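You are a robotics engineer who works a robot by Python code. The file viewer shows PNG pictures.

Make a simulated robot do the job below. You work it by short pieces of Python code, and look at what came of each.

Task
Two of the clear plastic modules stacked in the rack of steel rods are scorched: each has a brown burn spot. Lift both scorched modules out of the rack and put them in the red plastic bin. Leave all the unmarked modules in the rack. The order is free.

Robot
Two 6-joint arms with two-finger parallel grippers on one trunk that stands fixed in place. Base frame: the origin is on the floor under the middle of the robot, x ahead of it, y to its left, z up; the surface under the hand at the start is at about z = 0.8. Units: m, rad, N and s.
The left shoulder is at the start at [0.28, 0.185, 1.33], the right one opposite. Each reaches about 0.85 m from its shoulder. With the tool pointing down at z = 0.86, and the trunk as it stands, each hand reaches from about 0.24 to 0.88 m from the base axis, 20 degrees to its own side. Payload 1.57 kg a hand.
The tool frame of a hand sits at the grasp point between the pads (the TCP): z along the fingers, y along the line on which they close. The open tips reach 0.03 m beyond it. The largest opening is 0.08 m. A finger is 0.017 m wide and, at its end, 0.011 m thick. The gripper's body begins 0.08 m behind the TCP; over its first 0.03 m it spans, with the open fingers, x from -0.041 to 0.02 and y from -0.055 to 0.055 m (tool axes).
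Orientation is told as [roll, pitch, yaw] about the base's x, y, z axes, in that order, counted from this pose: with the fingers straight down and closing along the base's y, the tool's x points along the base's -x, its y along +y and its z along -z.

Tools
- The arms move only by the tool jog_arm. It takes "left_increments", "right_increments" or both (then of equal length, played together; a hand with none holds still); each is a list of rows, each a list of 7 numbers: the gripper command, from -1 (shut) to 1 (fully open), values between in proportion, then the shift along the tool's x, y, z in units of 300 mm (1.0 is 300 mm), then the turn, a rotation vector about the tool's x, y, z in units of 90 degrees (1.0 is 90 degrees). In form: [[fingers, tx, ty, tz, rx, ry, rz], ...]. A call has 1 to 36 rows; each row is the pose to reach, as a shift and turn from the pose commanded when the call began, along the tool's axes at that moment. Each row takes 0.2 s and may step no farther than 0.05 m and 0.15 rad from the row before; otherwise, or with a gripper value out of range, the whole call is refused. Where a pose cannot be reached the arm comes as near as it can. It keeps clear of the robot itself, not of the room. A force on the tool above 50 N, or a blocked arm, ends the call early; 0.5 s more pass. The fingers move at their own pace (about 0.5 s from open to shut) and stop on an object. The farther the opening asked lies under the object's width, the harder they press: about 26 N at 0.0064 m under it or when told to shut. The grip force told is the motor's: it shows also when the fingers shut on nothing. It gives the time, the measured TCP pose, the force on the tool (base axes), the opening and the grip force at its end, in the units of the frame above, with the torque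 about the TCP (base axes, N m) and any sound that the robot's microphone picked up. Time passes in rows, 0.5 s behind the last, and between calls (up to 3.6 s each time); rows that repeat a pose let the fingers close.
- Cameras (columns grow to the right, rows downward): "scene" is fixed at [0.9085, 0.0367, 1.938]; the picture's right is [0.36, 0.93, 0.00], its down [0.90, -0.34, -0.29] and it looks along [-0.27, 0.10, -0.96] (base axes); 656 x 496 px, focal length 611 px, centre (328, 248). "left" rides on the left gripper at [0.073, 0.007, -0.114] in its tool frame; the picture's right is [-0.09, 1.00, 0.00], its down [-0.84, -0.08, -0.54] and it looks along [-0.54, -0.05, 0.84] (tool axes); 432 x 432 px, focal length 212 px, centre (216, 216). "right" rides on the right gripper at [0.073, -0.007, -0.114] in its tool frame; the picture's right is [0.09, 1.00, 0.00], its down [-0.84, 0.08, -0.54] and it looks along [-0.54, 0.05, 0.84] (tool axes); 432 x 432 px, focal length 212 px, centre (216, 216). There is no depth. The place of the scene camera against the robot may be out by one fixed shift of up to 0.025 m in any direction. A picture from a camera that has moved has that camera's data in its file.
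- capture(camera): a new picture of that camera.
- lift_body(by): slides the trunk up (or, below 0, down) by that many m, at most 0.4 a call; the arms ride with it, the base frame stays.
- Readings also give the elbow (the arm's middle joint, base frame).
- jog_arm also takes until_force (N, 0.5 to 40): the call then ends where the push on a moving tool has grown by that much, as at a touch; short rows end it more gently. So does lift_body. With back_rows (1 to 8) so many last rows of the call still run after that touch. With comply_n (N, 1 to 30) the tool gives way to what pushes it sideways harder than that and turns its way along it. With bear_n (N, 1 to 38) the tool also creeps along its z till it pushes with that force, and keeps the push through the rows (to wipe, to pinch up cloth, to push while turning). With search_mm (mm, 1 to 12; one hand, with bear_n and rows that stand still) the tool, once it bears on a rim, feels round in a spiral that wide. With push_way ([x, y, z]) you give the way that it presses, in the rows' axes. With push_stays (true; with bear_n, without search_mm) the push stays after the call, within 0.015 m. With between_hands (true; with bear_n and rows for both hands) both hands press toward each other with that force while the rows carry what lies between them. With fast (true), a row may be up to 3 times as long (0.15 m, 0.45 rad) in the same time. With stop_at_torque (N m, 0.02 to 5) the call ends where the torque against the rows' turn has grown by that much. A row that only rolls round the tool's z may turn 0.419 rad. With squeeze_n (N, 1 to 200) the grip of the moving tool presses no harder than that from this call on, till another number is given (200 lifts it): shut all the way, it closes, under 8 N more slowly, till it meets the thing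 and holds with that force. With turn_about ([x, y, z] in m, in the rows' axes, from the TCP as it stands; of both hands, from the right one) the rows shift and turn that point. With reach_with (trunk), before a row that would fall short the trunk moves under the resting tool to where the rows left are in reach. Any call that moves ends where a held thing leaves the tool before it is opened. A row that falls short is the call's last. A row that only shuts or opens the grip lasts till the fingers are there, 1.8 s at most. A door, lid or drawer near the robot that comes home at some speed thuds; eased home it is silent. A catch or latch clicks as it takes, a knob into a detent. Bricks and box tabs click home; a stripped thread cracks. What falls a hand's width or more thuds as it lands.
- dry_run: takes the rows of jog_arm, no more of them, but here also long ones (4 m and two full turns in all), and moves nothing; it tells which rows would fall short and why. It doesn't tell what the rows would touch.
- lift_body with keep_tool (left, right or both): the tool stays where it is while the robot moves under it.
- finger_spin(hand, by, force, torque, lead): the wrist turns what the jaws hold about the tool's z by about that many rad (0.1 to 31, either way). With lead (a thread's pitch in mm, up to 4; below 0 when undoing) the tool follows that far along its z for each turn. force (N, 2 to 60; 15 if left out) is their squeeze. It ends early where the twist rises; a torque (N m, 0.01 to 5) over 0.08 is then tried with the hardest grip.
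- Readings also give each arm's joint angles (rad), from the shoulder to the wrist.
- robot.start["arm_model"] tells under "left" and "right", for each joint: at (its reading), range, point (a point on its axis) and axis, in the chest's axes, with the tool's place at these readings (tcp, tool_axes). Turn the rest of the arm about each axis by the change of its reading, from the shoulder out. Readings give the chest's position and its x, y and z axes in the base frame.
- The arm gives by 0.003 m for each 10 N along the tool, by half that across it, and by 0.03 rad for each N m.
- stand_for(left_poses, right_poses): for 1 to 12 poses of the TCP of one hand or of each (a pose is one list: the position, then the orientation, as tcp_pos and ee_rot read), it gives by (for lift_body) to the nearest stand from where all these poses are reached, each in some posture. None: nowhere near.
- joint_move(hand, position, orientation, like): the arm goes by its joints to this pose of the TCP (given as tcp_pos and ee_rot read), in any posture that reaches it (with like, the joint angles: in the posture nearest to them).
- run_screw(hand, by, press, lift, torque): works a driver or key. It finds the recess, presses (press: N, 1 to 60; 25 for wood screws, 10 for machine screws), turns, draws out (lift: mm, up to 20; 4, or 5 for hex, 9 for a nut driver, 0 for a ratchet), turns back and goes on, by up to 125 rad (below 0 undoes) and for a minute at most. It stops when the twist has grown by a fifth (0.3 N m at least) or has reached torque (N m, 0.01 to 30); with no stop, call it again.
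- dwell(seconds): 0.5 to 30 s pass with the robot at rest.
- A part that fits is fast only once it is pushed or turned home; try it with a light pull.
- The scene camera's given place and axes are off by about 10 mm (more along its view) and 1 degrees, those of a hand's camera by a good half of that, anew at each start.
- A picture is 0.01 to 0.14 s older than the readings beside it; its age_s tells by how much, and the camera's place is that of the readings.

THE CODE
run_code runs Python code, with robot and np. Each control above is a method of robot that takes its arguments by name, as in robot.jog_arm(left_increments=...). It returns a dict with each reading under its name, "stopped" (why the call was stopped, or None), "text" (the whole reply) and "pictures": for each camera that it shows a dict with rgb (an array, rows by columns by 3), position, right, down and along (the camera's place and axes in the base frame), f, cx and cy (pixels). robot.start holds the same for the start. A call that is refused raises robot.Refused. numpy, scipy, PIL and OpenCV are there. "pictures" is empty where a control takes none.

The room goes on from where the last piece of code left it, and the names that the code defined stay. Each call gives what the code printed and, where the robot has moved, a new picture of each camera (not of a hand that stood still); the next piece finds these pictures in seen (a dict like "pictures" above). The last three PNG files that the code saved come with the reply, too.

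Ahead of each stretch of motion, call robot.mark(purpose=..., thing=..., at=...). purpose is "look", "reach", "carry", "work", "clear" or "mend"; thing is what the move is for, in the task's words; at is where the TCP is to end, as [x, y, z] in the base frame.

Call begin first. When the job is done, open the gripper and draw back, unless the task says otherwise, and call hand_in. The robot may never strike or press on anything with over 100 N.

Request:
begin()

```text
The code runs in /workdir/runs/start0.
clock: 0.0
left_tcp_pos: [0.6366, 0.185, 1.3705]
left_ee_rot: [-0.001, -0.004, -0.002]
left_ft_force: [-0.3, 0.0, 0.0]
left_moment: [0.0, -0.03, -0.02]
left_width: 0.08
left_finger_force: 0.0
left_joint angles: [0.0, 0.098, 0.0, 1.796, 0.002, 1.246, -0.003]
left_elbow: [0.3475, 0.1852, 1.6534]
right_tcp_pos: [0.5936, -0.1333, 1.3942]
right_ee_rot: [-0.001, 0.0, 0.001]
right_ft_force: [0.0, -0.1, 0.7]
right_moment: [0.01, -0.02, 0.0]
right_width: 0.0797
right_finger_force: 0.0
right_joint angles: [-0.166, -0.023, 0.0, 1.854, 0.0, 1.311, 0.166]
right_elbow: [0.3063, -0.1821, 1.6569]
trunk travel left (down, up): [-0.925, 0.065]
chest position: [0.2794, 0.0004, 1.3307]
chest axes: [[1.0, 0.0, -0.0001], [0.0, 1.0, 0.0], [0.0001, 0.0, 1.0]]
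at 0 s; pictures: scene, right, left
```

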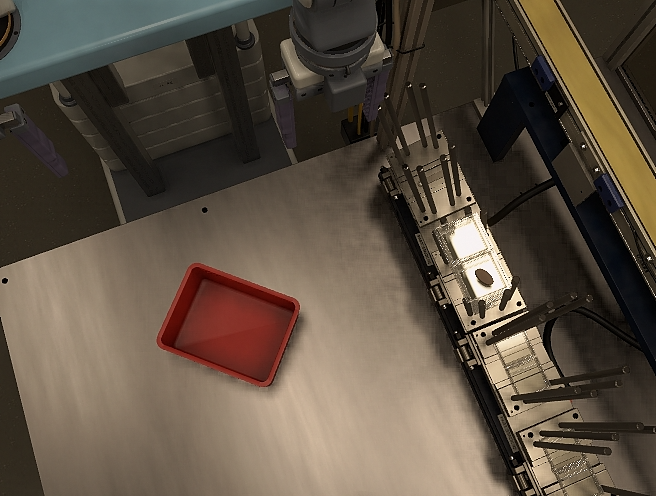

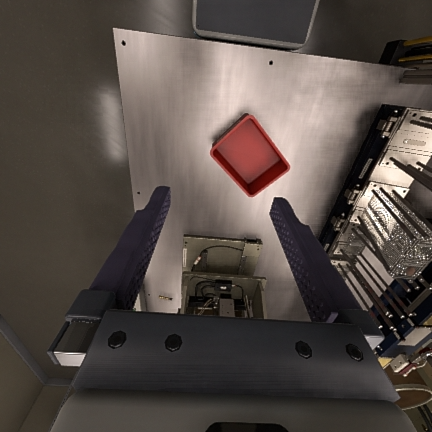

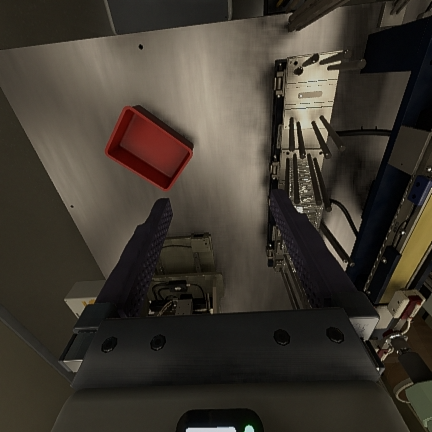

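```python
from PIL import Image
import cv2, json
S=robot.start
print(S.keys())
for k,v in S['pictures'].items():
    print(k,{a:b for a,b in v.items() if a!='rgb'})
print(S['arm_model'])
def crop(p,box,s,name,gamma=1.0):
    a=p['rgb'] if isinstance(p,dict) else p
    a=np.asarray(a).astype(np.float32)/255
    a=(a**gamma*255).astype(np.uint8)
    im=Image.fromarray(a).crop(box)
    im=im.resize((int(im.width*s),int(im.height*s)),Image.BICUBIC)
    im.save(name)
P=S['pictures']
crop(P['scene'],(360,60,656,496),3,'a.png',0.7)
crop(P['left'],(240,20,400,320),4,'b.png',0.7)
crop(P['right'],(312,80,432,340),4,'c.png',0.7)
```

```text
dict_keys(['stopped', 'text', 'clock', 'left_tcp_pos', 'left_ee_rot', 'left_ft_force', 'left_moment', 'left_width', 'left_finger_force', 'left_joint angles', 'left_elbow', 'right_tcp_pos', 'right_ee_rot', 'right_ft_force', 'right_moment', 'right_width', 'right_finger_force', 'right_joint angles', 'right_elbow', 'trunk travel left (down, up)', 'chest position', 'chest axes', 'pictures', 'arm_model'])
scene {'position': array([0.9085, 0.0367, 1.938 ]), 'right': array([0.3559, 0.9345, 0.    ]), 'down': array([ 0.8952, -0.3409, -0.287 ]), 'along': array([-0.2682,  0.1021, -0.9579]), 'f': 610.7, 'cx': 328.0, 'cy': 248.0, 'age_s': 0.091}
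right {'position': array([ 0.5215, -0.1397,  1.5086]), 'right': array([-0.0927,  0.9957,  0.0017]), 'down': array([0.8364, 0.0769, 0.5428]), 'along': array([ 0.5403,  0.0517, -0.8399]), 'f': 212.0, 'cx': 216.0, 'cy': 216.0, 'age_s': 0.077}
left {'position': array([0.5635, 0.1909, 1.4852]), 'right': array([ 0.0945,  0.9955, -0.002 ]), 'down': array([ 0.8355, -0.0783,  0.5438]), 'along': array([ 0.5412, -0.053 , -0.8392]), 'f': 212.0, 'cx': 216.0, 'cy': 216.0, 'age_s': 0.097}
{'left': {'at': [0.00052, 0.09774, 0.0, 1.79507, 0.00105, 1.24686, -0.00297], 'range': [[-1.95477, 1.95477], [-0.31416, 2.70526], [0.0, 0.0], [0.03491, 2.56563], [-2.86234, 2.86234], [-2.00713, 2.00713], [-3.00197, 3.00197]], 'point': [[-0.0001, 0.185, -0.0999], [-0.0001, 0.185, 0.0001], [0.0095, 0.185, 0.0982], [0.0672, 0.185, 0.3237], [0.1669, 0.1851, 0.3279], [0.3549, 0.1852, 0.2652], [0.355, 0.1851, 0.1952]], 'axis': [[-0.0001, 0.0, 1.0], [-0.0005, 1.0, 0.0], [0.0, 0.0, 0.0], [-0.0005, 1.0, 0.0], [-0.9486, -0.0005, 0.3164], [-0.0008, 1.0, -0.001], [-0.002, 0.001, 1.0]], 'slides': [False, False, False, False, False, False, False], 'tcp': [0.3553, 0.185, 0.0402], 'tool_axes': [[-1.0, 0.0022, -0.002], [0.0022, 1.0, -0.001], [0.002, -0.001, -1.0]]}, 'right': {'at': [-0.16493, -0.02339, 0.0, 1.85319, 0.0, 1.31161, 0.16511], 'range': [[-1.95477, 1.95477], [-0.31416, 2.70526], [0.0, 0.0], [0.03491, 2.56563], [-2.86234, 2.86234], [-2.00713, 2.00713], [-3.00197, 3.00197]], 'point': [[-0.0001, -0.185, -0.0999], [-0.0001, -0.185, 0.0001], [-0.0024, -0.1854, 0.0987], [0.0273, -0.1804, 0.3295], [0.1252, -0.1641, 0.3399], [0.3141, -0.1327, 0.2891], [0.3142, -0.1327, 0.2191]], 'axis': [[0.0001, 0.0, -1.0], [-0.1643, 0.9864, 0.0], [0.0, 0.0, 0.0], [-0.1643, 0.9864, 0.0], [0.9535, 0.1588, -0.2561], [-0.1643, 0.9864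, -0.0001], [0.0002, 0.0, -1.0]], 'slides': [False, False, False, False, False, False, False], 'tcp': [0.3142, -0.1327, 0.0641], 'tool_axes': [[-1.0, 0.0, -0.0002], [0.0, 1.0, 0.0], [0.0002, 0.0, -1.0]]}}
at 0 s; pictures: a.png, b.png, c.png
```

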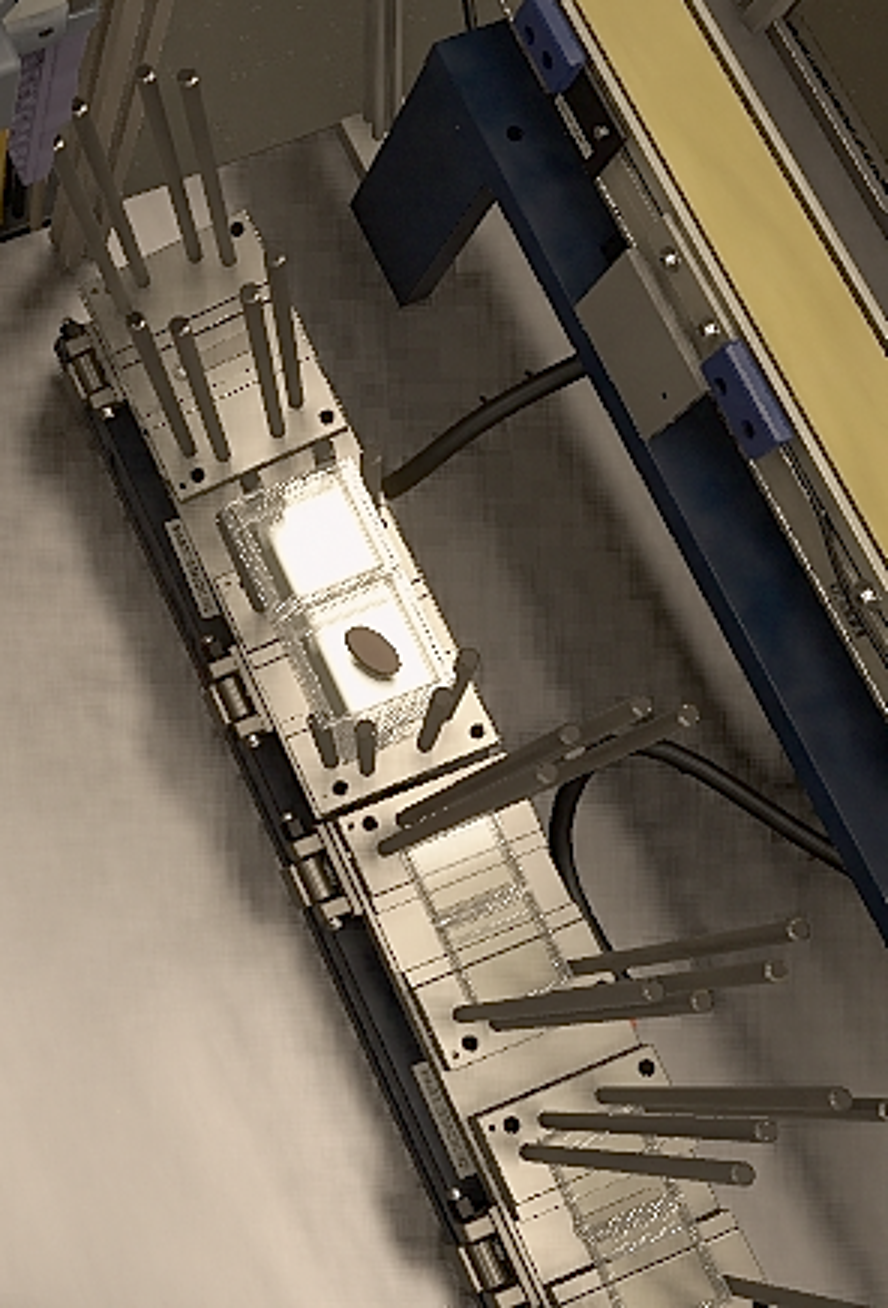

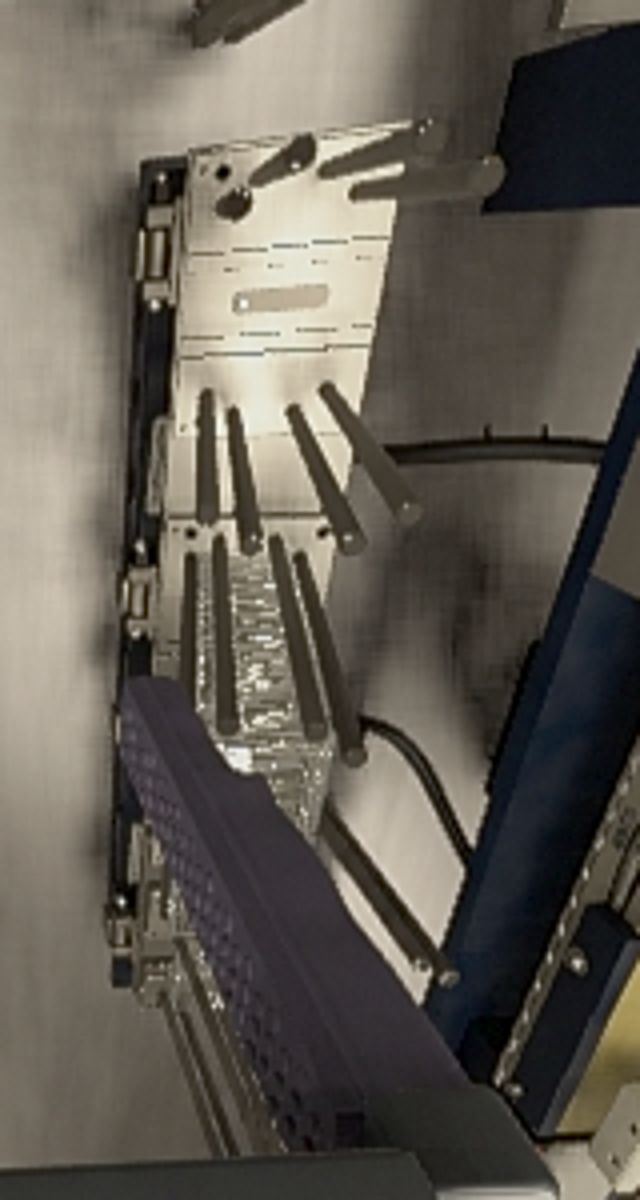

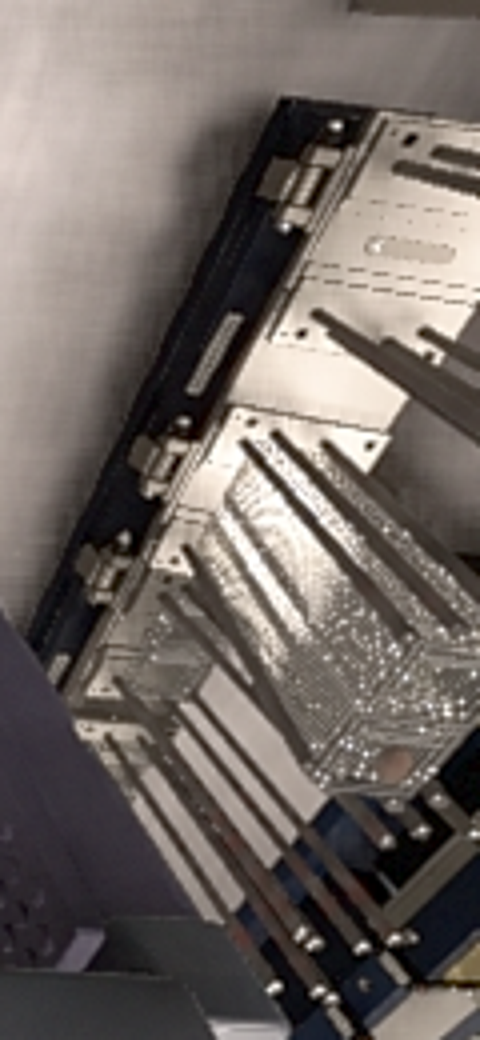

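```python
def cap(cam,n=8):
    ims=[]
    for i in range(n):
        r=robot.capture(camera=cam)
        p=r['pictures'][cam]
        ims.append(p['rgb'].astype(np.float32))
    q=dict(p); q['rgb']=np.mean(ims,0).round().astype(np.uint8)
    return q
r=robot.capture(camera='scene'); print(r['text'])
sc0=cap('scene'); l0=cap('left'); r0=cap('right')
crop(sc0,(420,190,550,340),8,'a.png',1.0)
crop(r0,(352,170,432,300),9,'b.png',0.8)
crop(sc0,(470,310,656,496),6,'c.png',0.9)
```

```text
taken
at 0 s; pictures: a.png, b.png, c.png
```

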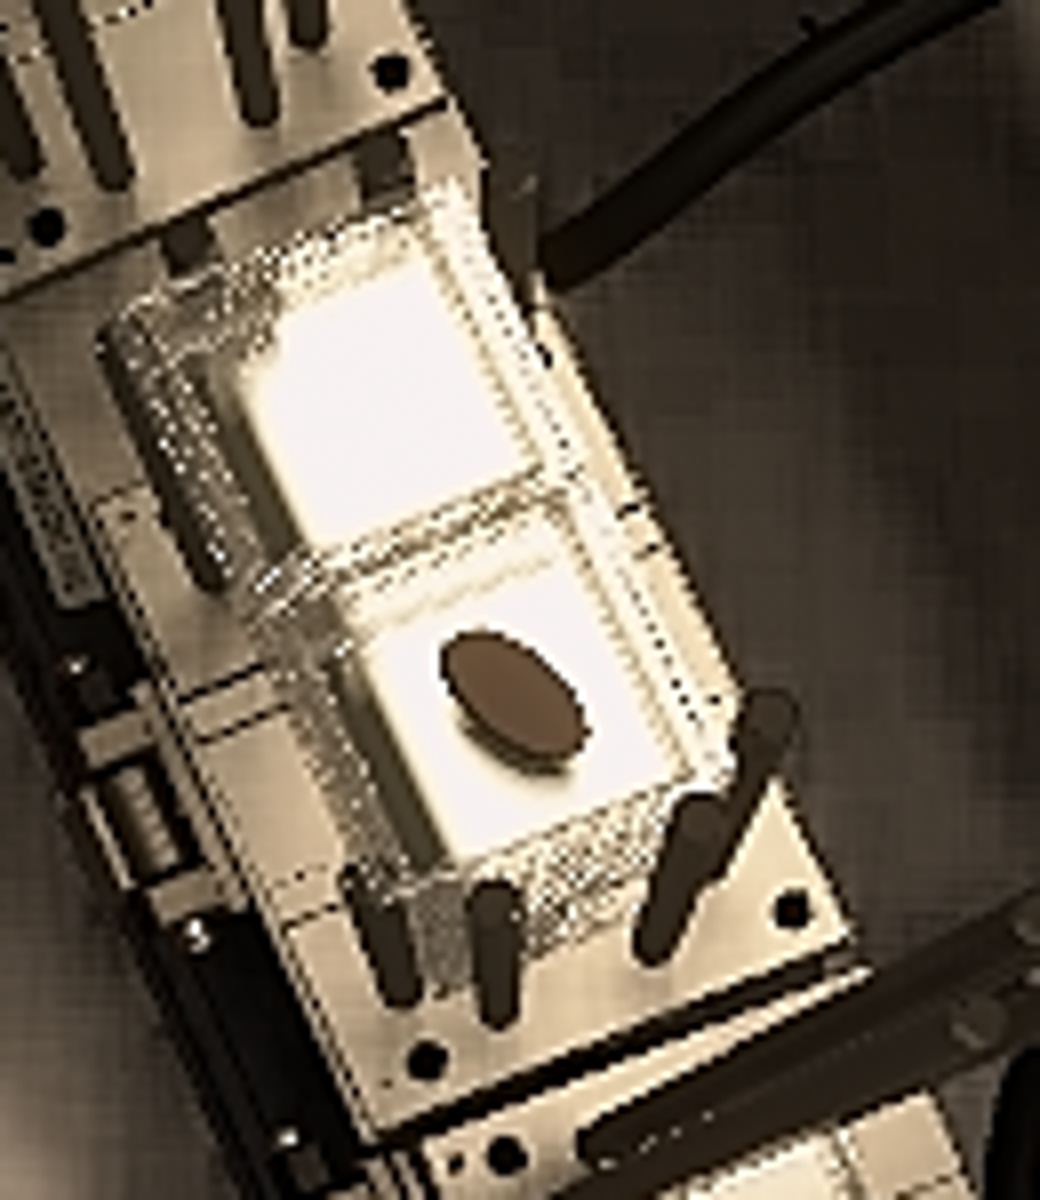

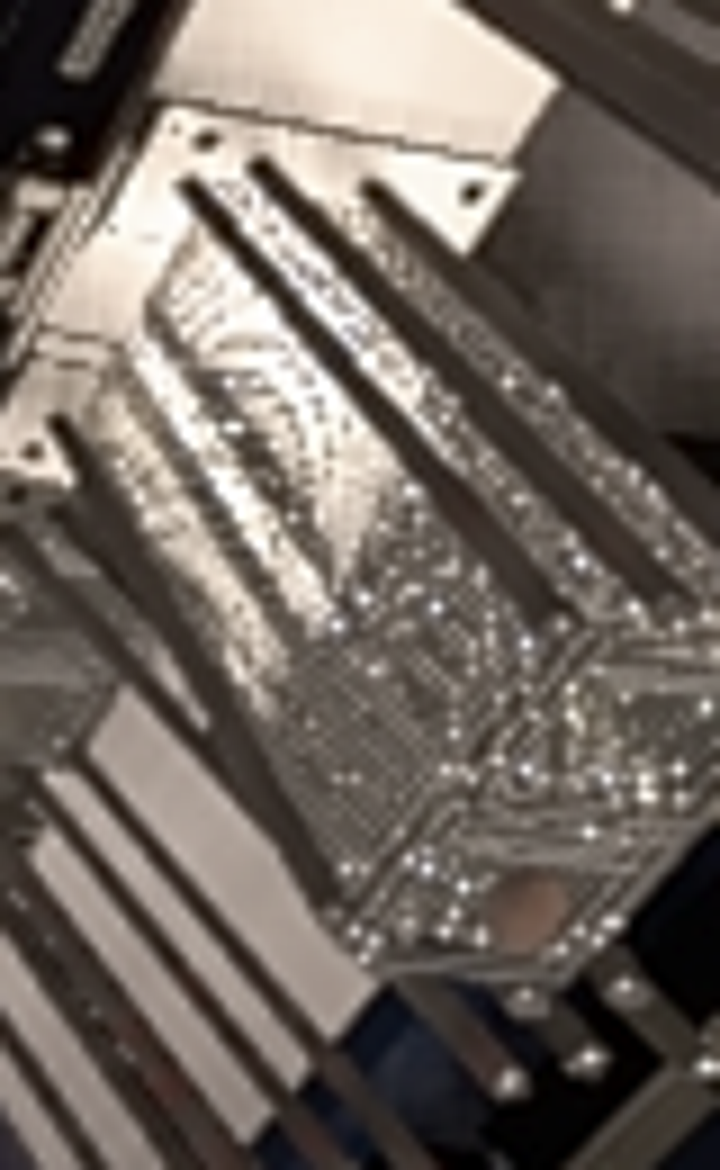

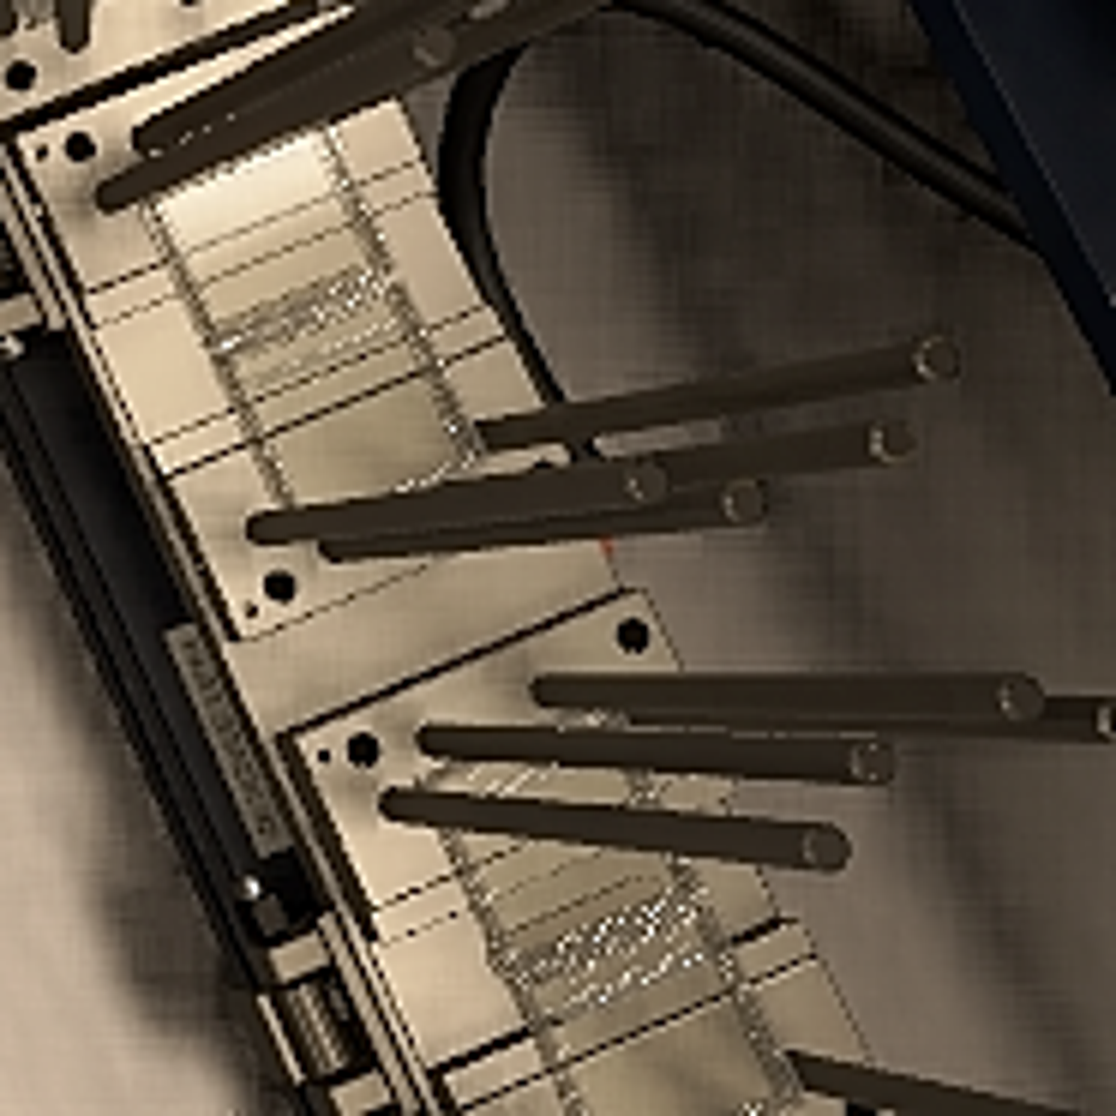

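```python
def ray(p,u,v):
    d=p['along']+p['right']*(u-p['cx'])/p['f']+p['down']*(v-p['cy'])/p['f']
    return np.array(p['position']),d/np.linalg.norm(d)
def tri(*obs):
    A=np.zeros((3,3));b=np.zeros(3);R=[]
    for p,u,v in obs:
        o,d=ray(p,u,v);M=np.eye(3)-np.outer(d,d);A+=M;b+=M@o;R.append((o,M))
    x=np.linalg.solve(A,b)
    return x.round(4),[round(float(np.linalg.norm(M@(x-o))),4) for o,M in R]
def onz(p,u,v,z):
    o,d=ray(p,u,v);return (o+d*(z-o[2])/d[2]).round(4)
def proj(p,X):
    d=np.array(X)-p['position'];z=d@p['along']
    return np.array([p['cx']+p['f']*(d@p['right'])/z,p['cy']+p['f']*(d@p['down'])/z])
print('spot',tri((sc0,420+513/8,190+695/8),(r0,352+528/9,170+910/9)))
crop(l0,(270,140,350,280),9,'a.png',0.8)
crop(l0,(265,40,385,170),8,'b.png',0.8)
crop(sc0,(365,70,495,240),7,'c.png',0.8)
```

```text
spot (array([0.8076, 0.2796, 1.212 ]), [0.0001, 0.0001])
at 0 s; pictures: a.png, b.png, c.png
```

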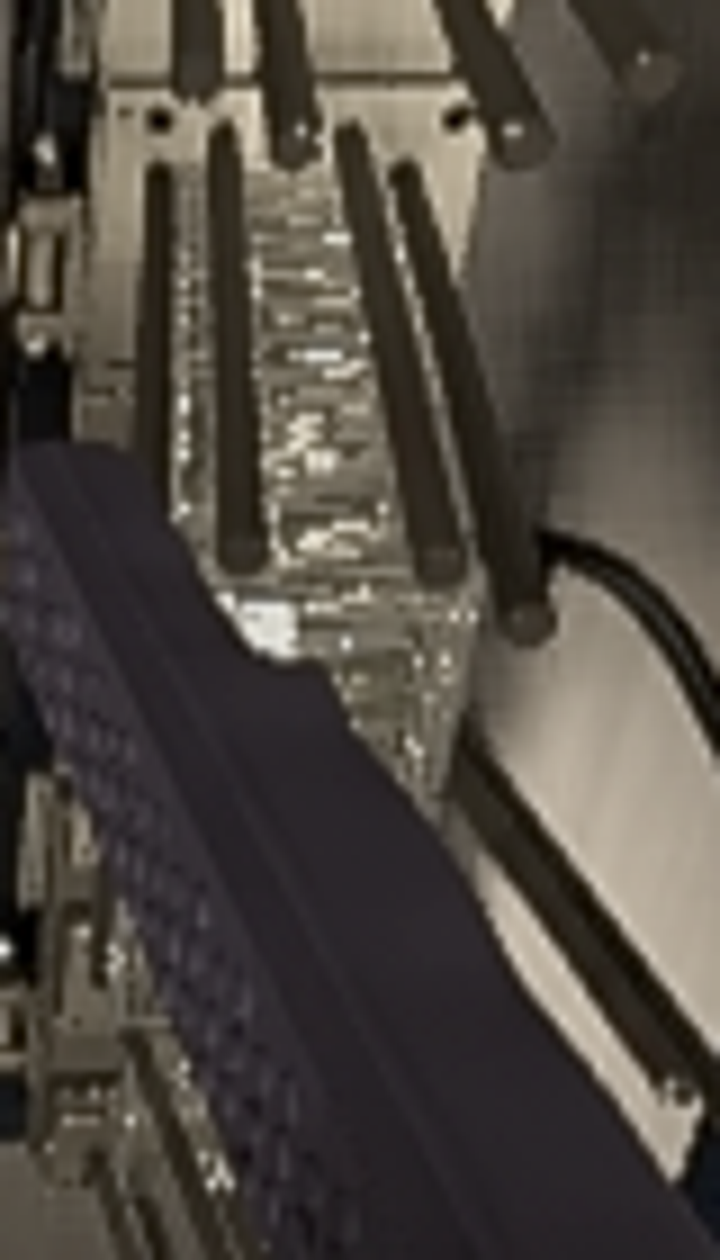

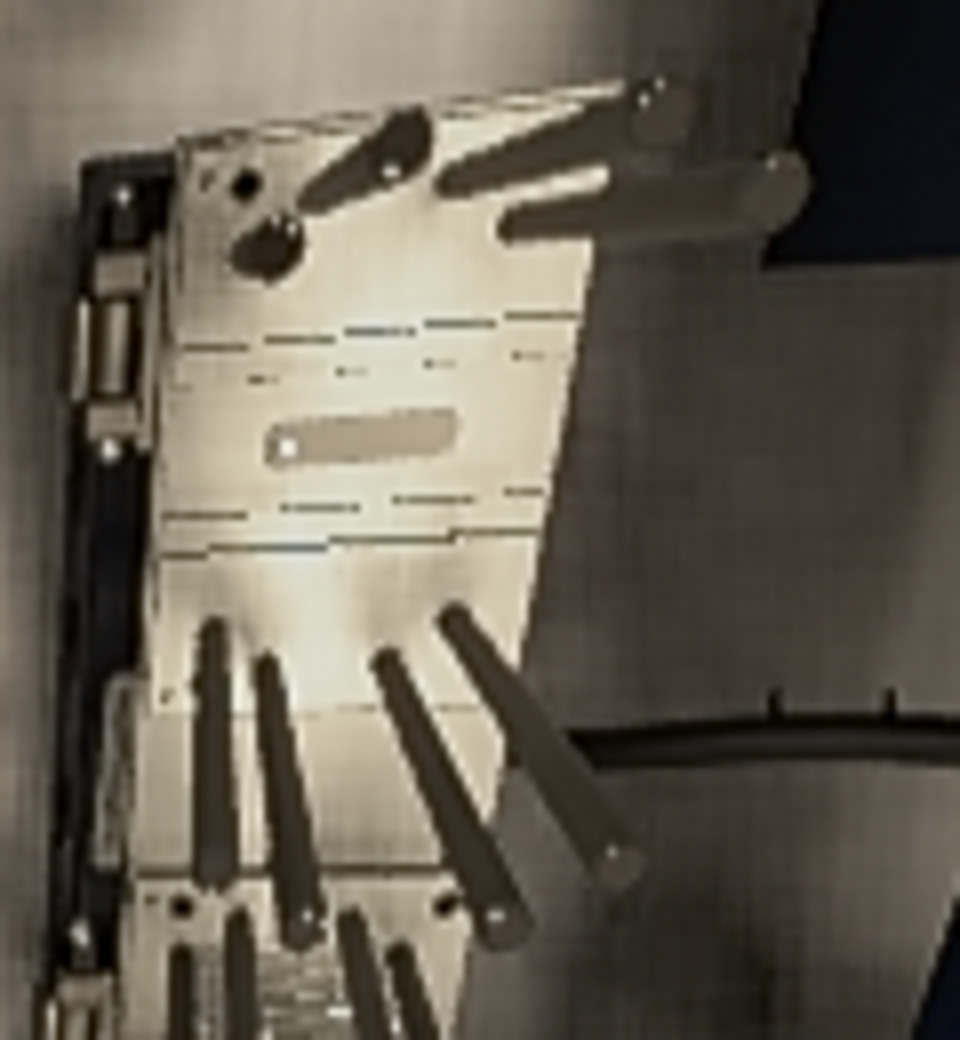

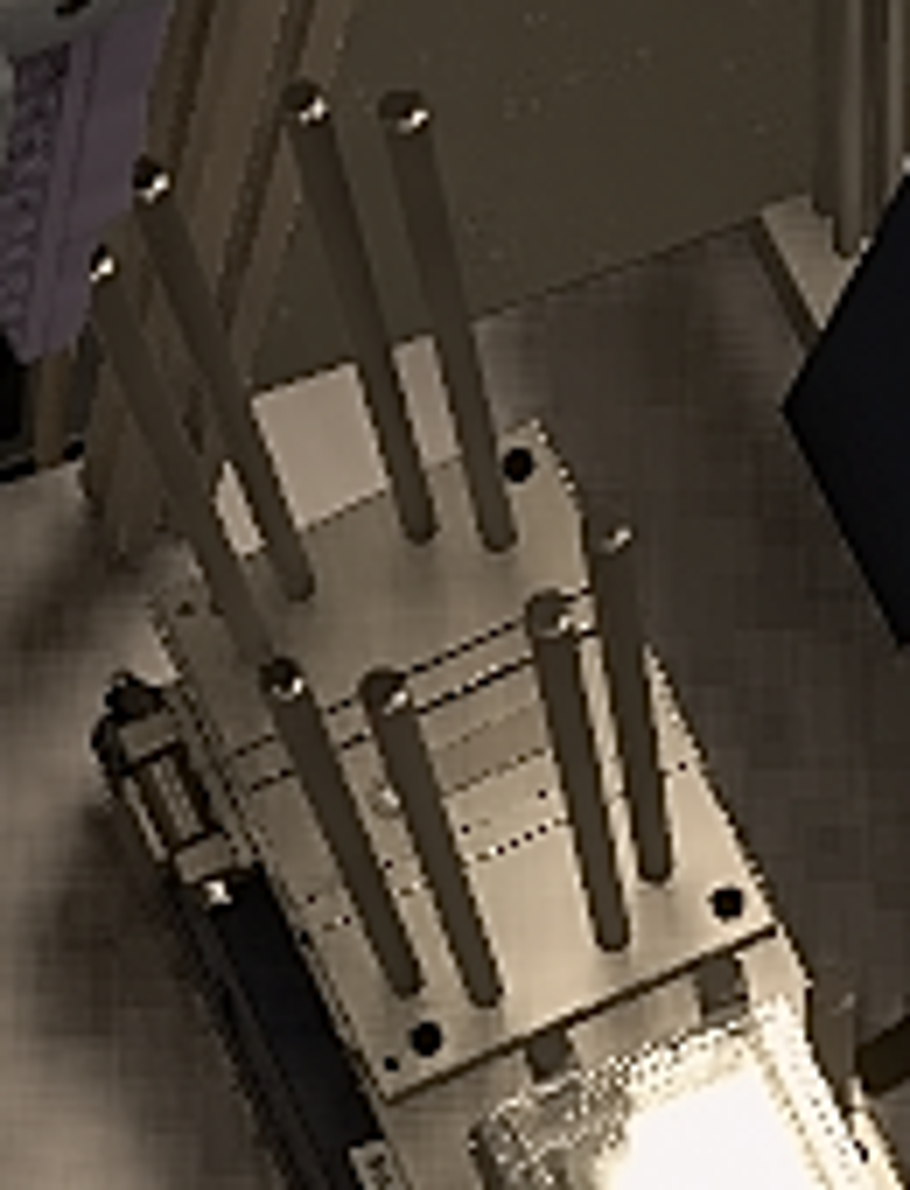

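```python
def c2(box,s,pt): return (box[0]+pt[0]/s,box[1]+pt[1]/s)
sc=dict(A=(100,262),B=(150,178),C=(307,105),D=(405,113),E=(283,678),F=(385,692),G=(550,612),H=(612,532))
lf=dict(A=(272,245),B=(402,140),C=(660,110),D=(780,188),E=(215,872),F=(302,925),G=(503,922),H=(615,862))
for k in sc: print(k,tri((sc0,*c2((365,70),7,sc[k])),(l0,*c2((265,40),8,lf[k]))))
sc=dict(B=(187,240),C=(385,160),D=(510,190)); lf=dict(B=(241,552),C=(440,562),D=(531,620))
for k in sc: print(k,2,tri((sc0,*c2((420,190),8,sc[k])),(l0,*c2((270,140),9,lf[k]))))
for k,p in dict(A=(122,340),B=(187,240),C=(385,160),D=(510,190),E=(360,885),F=(493,905),G=(700,815),H=(772,715)).items():
    print(k,onz(sc0,*c2((420,190),8,p),1.21))
print('hole',tri((sc0,205,210),(l0,141,47),(r0,271,63)),tri((l0,141,47),(r0,271,63)))
print('hole2',tri((sc0,5,281),(r0,124,43)))
crop(sc0,(140,245,320,405),5,'a.png',0.8)
crop(l0,(95,95,205,200),8,'b.png',0.8)
crop(r0,(200,105,300,205),8,'c.png',0.8)
```

```text
A (array([0.5653, 0.2499, 1.2554]), [0.0143, 0.0143])
B (array([0.5585, 0.2593, 1.2681]), [0.013, 0.013])
C (array([0.5594, 0.2838, 1.2777]), [0.0095, 0.0095])
D (array([0.5669, 0.2981, 1.2775]), [0.0085, 0.0085])
E (array([0.642 , 0.2581, 1.2278]), [0.0155, 0.0155])
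F (array([0.6511, 0.2725, 1.2294]), [0.0143, 0.0143])
G (array([0.6505, 0.3   , 1.24  ]), [0.0115, 0.0115])
H (array([0.6419, 0.3131, 1.245 ]), [0.0099, 0.0099])
B 2 (array([0.7212, 0.277 , 1.2159]), [0.0147, 0.0147])
C 2 (array([0.7215, 0.3065, 1.2244]), [0.0128, 0.0128])
D 2 (array([0.7329, 0.3219, 1.2257]), [0.0126, 0.0126])
A [0.7336 0.2472 1.21  ]
B [0.722  0.2635 1.21  ]
C [0.7209 0.2983 1.21  ]
D [0.7325 0.3146 1.21  ]
E [0.8261 0.2459 1.21  ]
F [0.8361 0.2634 1.21  ]
G [0.8346 0.2988 1.21  ]
H [0.8244 0.3159 1.21  ]
hole (array([ 0.4722, -0.0077,  0.8568]), [0.0343, 0.0308, 0.0041]) (array([0.4747, 0.0064, 0.7995]), [0.0035, 0.0035])
hole2 (array([ 0.479 , -0.3683,  0.9181]), [0.0239, 0.0239])
at 0 s; pictures: a.png, b.png, c.png
```

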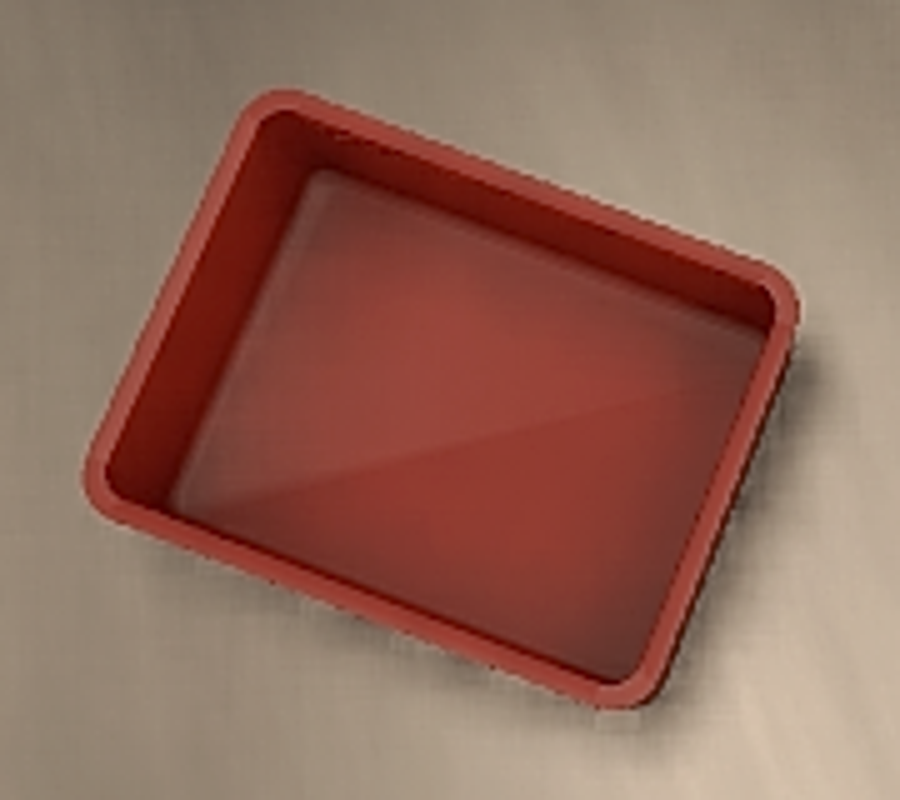

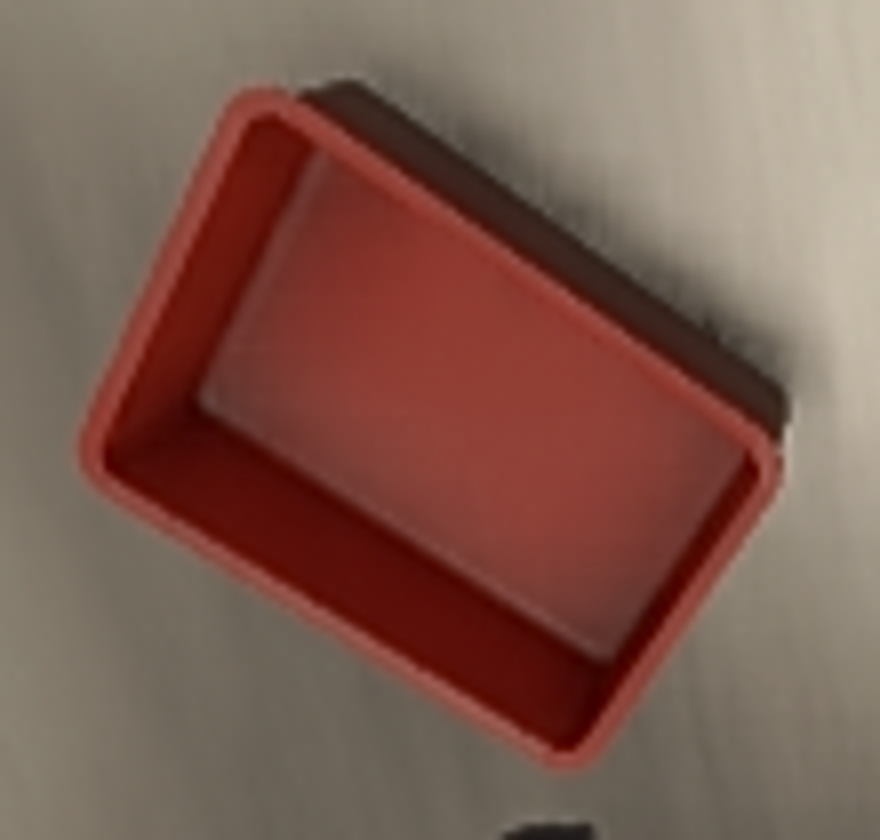

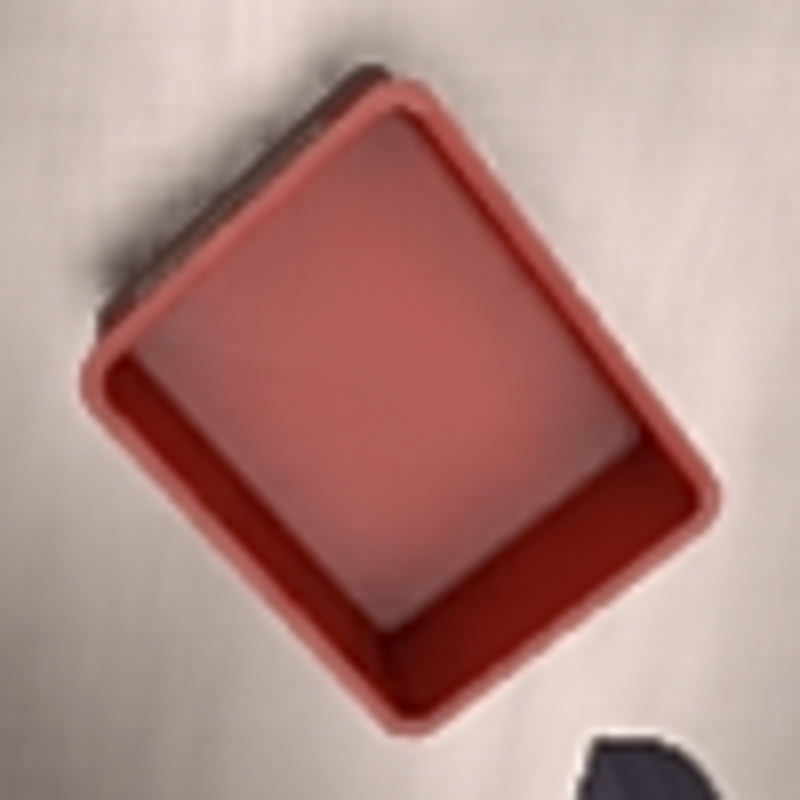

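```python
crop(sc0,(0,90,90,190),9,'a.png',0.6)
crop(sc0,(255,50,405,165),7,'b.png',0.6)
crop(r0,(362,95,432,185),11,'c.png',0.8)
```

```text
at 0 s; pictures: a.png, b.png, c.png
```

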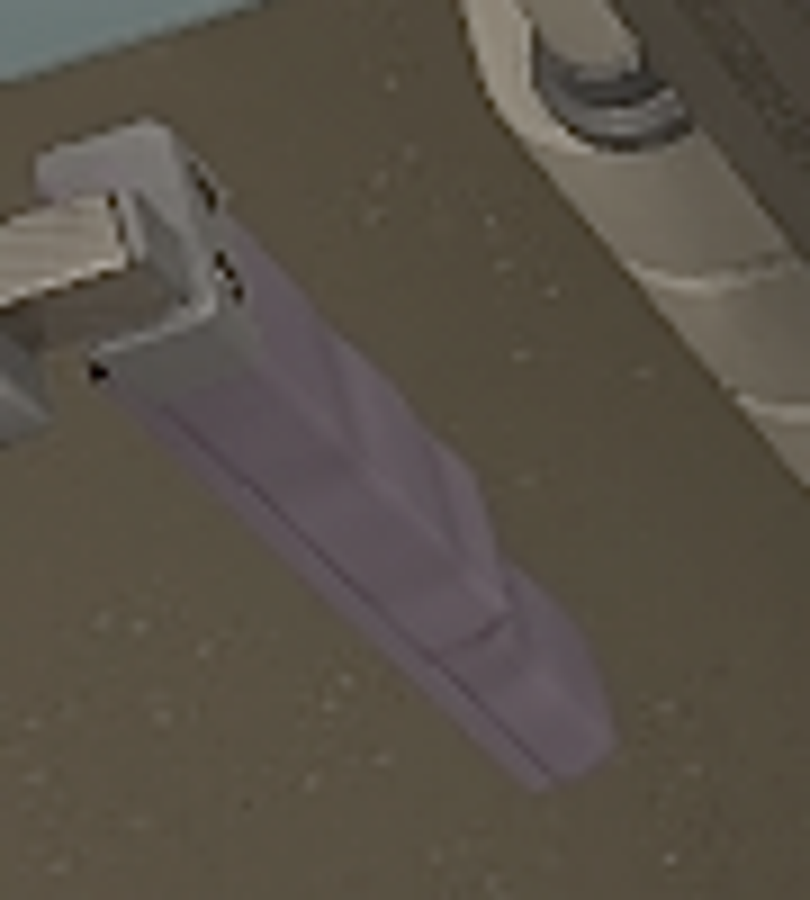

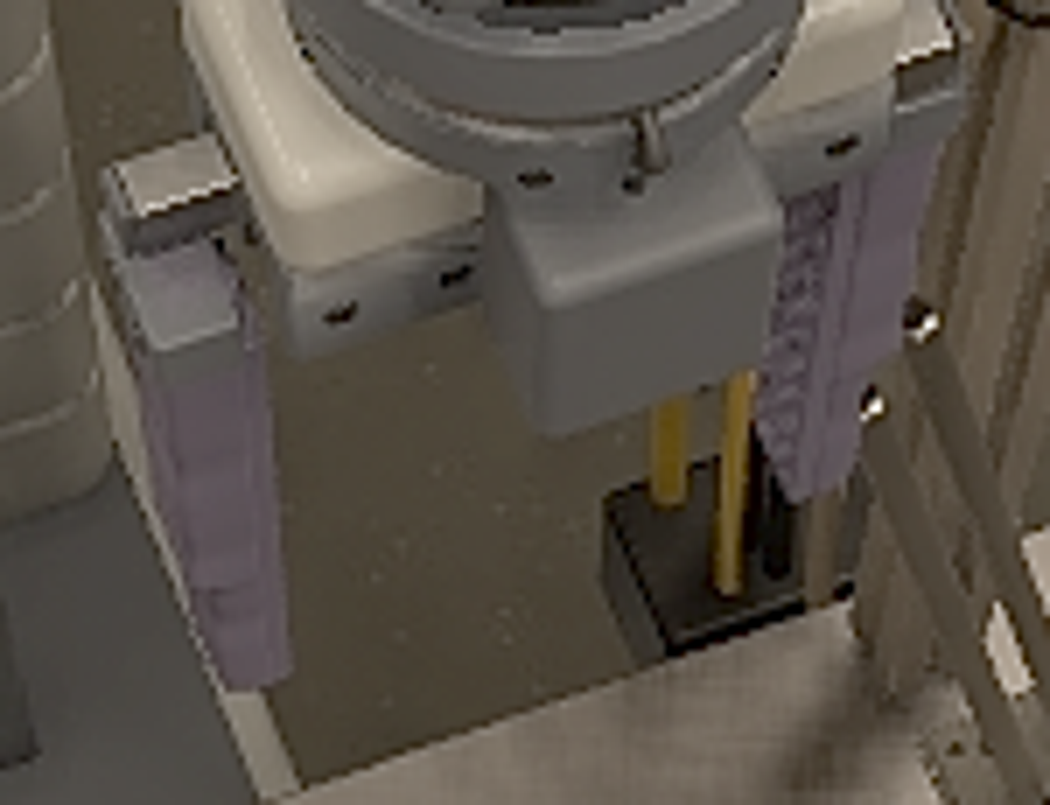

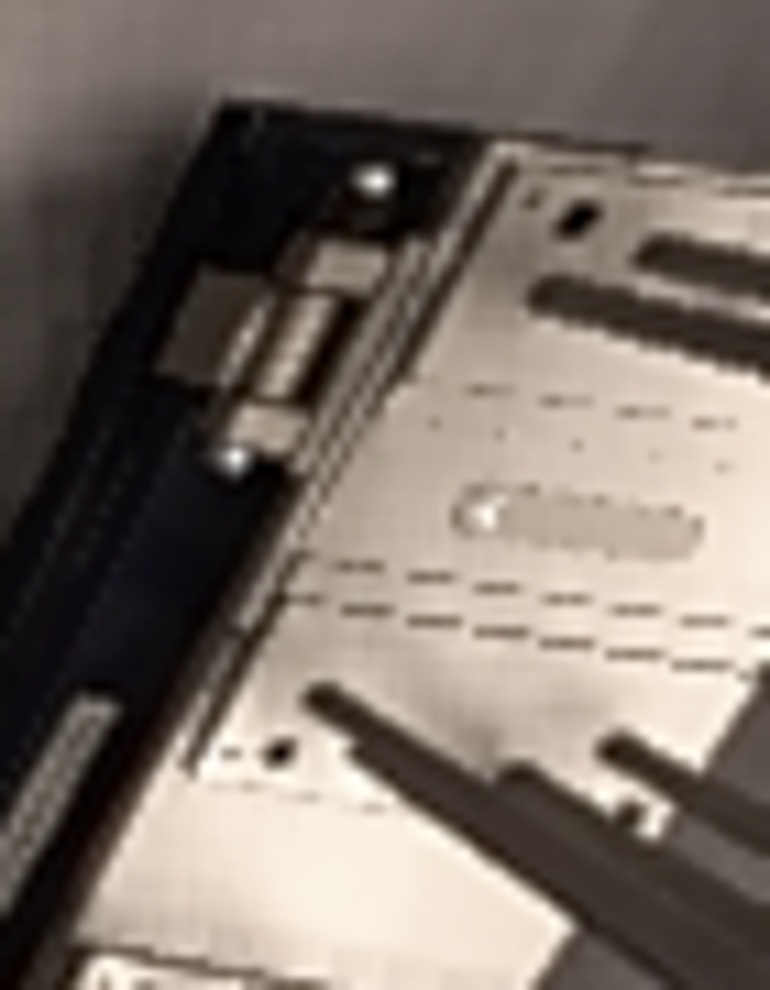

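```python
from scipy.optimize import least_squares
from scipy.spatial.transform import Rotation as Rot
R0=np.diag([-1.,1,-1])
def toolR(rpy): return Rot.from_euler('xyz',rpy).as_matrix()@R0
def adj(p,par,frameR=np.eye(3)):
    # par: shift(3), rotvec(3) in frame axes
    q=dict(p);Rr=Rot.from_rotvec(frameR@par[3:6]).as_matrix()
    q['position']=np.array(p['position'])+frameR@par[:3]
    for k in('right','down','along'):q[k]=Rr@np.array(p[k])
    return q
views={'s0':(sc0,'scene',np.eye(3)),'l0':(l0,'left',toolR(S['left_ee_rot'])),'r0':(r0,'right',toolR(S['right_ee_rot']))}
obs={}
def add(n,v,uv,w=1.0): obs.setdefault(n,[]).append((v,uv,w))
sc=dict(A=(100,262),B=(150,178),C=(307,105),D=(405,113),E=(283,678),F=(385,692),G=(550,612),H=(612,532))
lf=dict(A=(272,245),B=(402,140),C=(660,110),D=(780,188),E=(215,872),F=(302,925),G=(503,922),H=(615,862))
for k in sc: add('1'+k,'s0',c2((365,70),7,sc[k])); add('1'+k,'l0',c2((265,40),8,lf[k]))
sc=dict(B=(187,240),C=(385,160),D=(510,190)); lf=dict(B=(241,552),C=(440,562),D=(531,620))
for k in sc: add('2'+k,'s0',c2((420,190),8,sc[k])); add('2'+k,'l0',c2((270,140),9,lf[k]))
add('spot','s0',(420+513/8,190+695/8)); add('spot','r0',(352+528/9,170+910/9))
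for k,a,b,c in [('P1',(272,112),(262,115),(400,108)),('P2',(773,295),(755,465),(697,497)),('P3',(622,680),(568,748),(410,705)),('P4',(108,485),(108,462),(107,385))]:
    add(k,'s0',c2((140,245),5,a),.6);add(k,'l0',c2((95,95),8,b),.6);add(k,'r0',c2((200,105),8,c),.6)
def blob(p,u,v,r=4):
    g=p['rgb'].astype(float).mean(2);u0,v0=int(u),int(v)
    a=g[v0-r:v0+r+1,max(u0-r,0):u0+r+1];w=np.clip(np.median(a)*0.8-a,0,None)
    yy,xx=np.mgrid[v0-r:v0+r+1,max(u0-r,0):u0+r+1]
    return ((w*xx).sum()/w.sum()+.5,(w*yy).sum()/w.sum()+.5)
add('h','s0',blob(sc0,205,210));add('h','l0',blob(l0,141,47));add('h','r0',blob(r0,271,63))
add('h2','s0',blob(sc0,5,281));add('h2','r0',blob(r0,124,43))
add('h3','l0',blob(l0,72,206));add('h3','r0',blob(r0,139,193))
add('s1a','l0',c2((265,40),8,(245,186)));add('s1a','r0',c2((362,95),11,(577,218)))
add('s1c','s0',c2((365,70),7,(427,1039)));add('s1c','r0',c2((362,95),11,(278,752)))
add('s1d','s0',c2((365,70),7,(728,902)));add('s1d','r0',c2((362,95),11,(628,812)))
add('s2a','l0',c2((270,140),9,(160,120)));add('s2a','r0',c2((352,170),9,(207,139)))
add('s2b','l0',c2((270,140),9,(457,119)));add('s2b','r0',c2((352,170),9,(473,192)))
add('s2c','s0',c2((420,190),8,(427,1060)));add('s2c','r0',c2((352,170),9,(33,452)))
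add('scr','s0',c2((365,70),7,(218,892)));add('scr','r0',c2((362,95),11,(233,457)));add('scr','l0',c2((265,40),8,(110,448)))
known=[]
def tip(h,s,y=0.0455): return np.array(S[h+'_tcp_pos'])+toolR(S[h+'_ee_rot'])@np.array([0,s*y,0.03])
known+= [('s0',tip('right',1),c2((0,90),9,(575,765)),.4),('s0',tip('left',-1),c2((255,50),7,(255,680)),.4),('s0',tip('left',1),c2((255,50),7,(815,490)),.4)]
def BA(verbose=True):
    names=list(obs)
    X0=[tri(*[(views[v][0],*uv) for v,uv,w in obs[n]])[0] for n in names]
    cams=['scene','left','right']
    def V(x): return {v:adj(p,x[6*cams.index(c):6*cams.index(c)+6],F) for v,(p,c,F) in views.items()}
    sig=np.array([.016]*3+[.012]*3+([.004]*3+[.007]*3)*2)
    def f(x):
        Vs=V(x);r=[x[:18]/sig]
        for i,n in enumerate(names):
            for v,uv,w in obs[n]: r.append((proj(Vs[v],x[18+3*i:21+3*i])-uv)*w/0.5)
        for v,X,uv,w in known: r.append((proj(Vs[v],X)-uv)*w/0.5)
        return np.concatenate(r)
    s=least_squares(f,np.r_[np.zeros(18),np.ravel(X0)],loss='soft_l1',x_scale=0.01)
    x=s.x;Vs=V(x);pts={n:x[18+3*i:21+3*i] for i,n in enumerate(names)}
    if verbose:
        print(x[:18].reshape(3,6).round(4),s.cost)
        for n in names: print(n,pts[n].round(4),[(v,*(proj(Vs[v],pts[n])-uv).round(1).tolist()) for v,uv,w in obs[n]])
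        for v,X,uv,w in known: print(v,(proj(Vs[v],X)-uv).round(1))
    return x[:18].reshape(3,6),Vs,pts
cal,Vs,pts=BA()
```

```text
[[-0.0048  0.0227 -0.0015  0.0155 -0.0256 -0.0127]
 [ 0.009   0.0018 -0.01    0.004   0.0085  0.0033]
 [ 0.007  -0.0016 -0.0084 -0.0018  0.0003 -0.0097]] 18.226919608384982
1A [0.5536 0.292  1.1837] [('s0', -0.4, 0.2), ('l0', 0.3, 0.0)]
1B [0.5426 0.3072 1.1889] [('s0', -0.0, 0.0), ('l0', 0.0, 0.0)]
1C [0.5431 0.3392 1.1975] [('s0', -0.0, 0.0), ('l0', 0.0, -0.0)]
1D [0.5538 0.3548 1.203 ] [('s0', 0.3, -0.3), ('l0', -0.3, 0.0)]
1E [0.6473 0.2912 1.1843] [('s0', 0.2, -0.1), ('l0', -0.3, -0.0)]
1F [0.6577 0.3072 1.1869] [('s0', 0.1, -0.0), ('l0', -0.1, -0.0)]
1G [0.6574 0.3392 1.1967] [('s0', -0.3, 0.2), ('l0', 0.3, 0.0)]
1H [0.6477 0.3555 1.1996] [('s0', -0.5, 0.3), ('l0', 0.8, -0.0)]
2B [0.734  0.3068 1.1862] [('s0', 0.1, -0.0), ('l0', -0.1, -0.0)]
2C [0.7349 0.3398 1.1939] [('s0', -0.0, 0.0), ('l0', 0.1, 0.0)]
2D [0.7472 0.3562 1.1962] [('s0', 0.3, -0.2), ('l0', -0.5, -0.0)]
spot [0.8226 0.3211 1.1934] [('s0', -0.0, 0.1), ('r0', 0.1, -0.0)]
P1 [ 0.5924 -0.0399  0.9013] [('s0', 0.4, 0.1), ('l0', -0.5, 0.1), ('r0', 0.0, -0.2)]
P2 [0.7153 0.0983 0.9003] [('s0', -0.2, 0.2), ('l0', 0.1, -0.4), ('r0', 0.2, 0.3)]
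P3 [0.8172 0.0065 0.8946] [('s0', 0.2, -0.1), ('l0', -0.1, -0.6), ('r0', -0.5, 0.8)]
P4 [ 0.6946 -0.1306  0.8991] [('s0', 1.0, -0.1), ('l0', -0.6, 0.4), ('r0', -0.8, -0.3)]
h [0.4626 0.0052 0.8104] [('s0', 0.0, -0.2), ('l0', 0.1, 0.1), ('r0', -0.2, 0.0)]
h2 [ 0.4608 -0.386   0.8076] [('s0', -0.0, 0.0), ('r0', 0.1, -0.0)]
h3 [ 0.8961 -0.3873  0.81  ] [('l0', 0.0, 0.1), ('r0', 0.0, -0.1)]
s1a [0.5386 0.3612 0.9373] [('l0', 0.0, -0.1), ('r0', -0.0, 0.2)]
s1c [0.6637 0.3624 0.9352] [('s0', -0.0, 0.0), ('r0', 0.0, -0.0)]
s1d [0.6636 0.4389 0.9577] [('s0', -0.0, 0.1), ('r0', 0.1, -0.1)]
s2a [0.7314 0.3605 0.9374] [('l0', 0.0, -0.0), ('r0', -0.0, 0.0)]
s2b [0.7316 0.4355 0.961 ] [('l0', 0.0, -0.0), ('r0', -0.0, 0.0)]
s2c [0.858  0.3617 0.9358] [('s0', -0.0, 0.0), ('r0', 0.0, -0.0)]
scr [0.5999 0.3379 0.9025] [('s0', -0.1, 0.1), ('r0', 0.1, -0.2), ('l0', 0.1, 0.2)]
s0 [-1.3 -0.4]
s0 [ 1.  -0.1]
s0 [ 0.  -0.5]
at 0 s; pictures: none, as the robot has not moved
```

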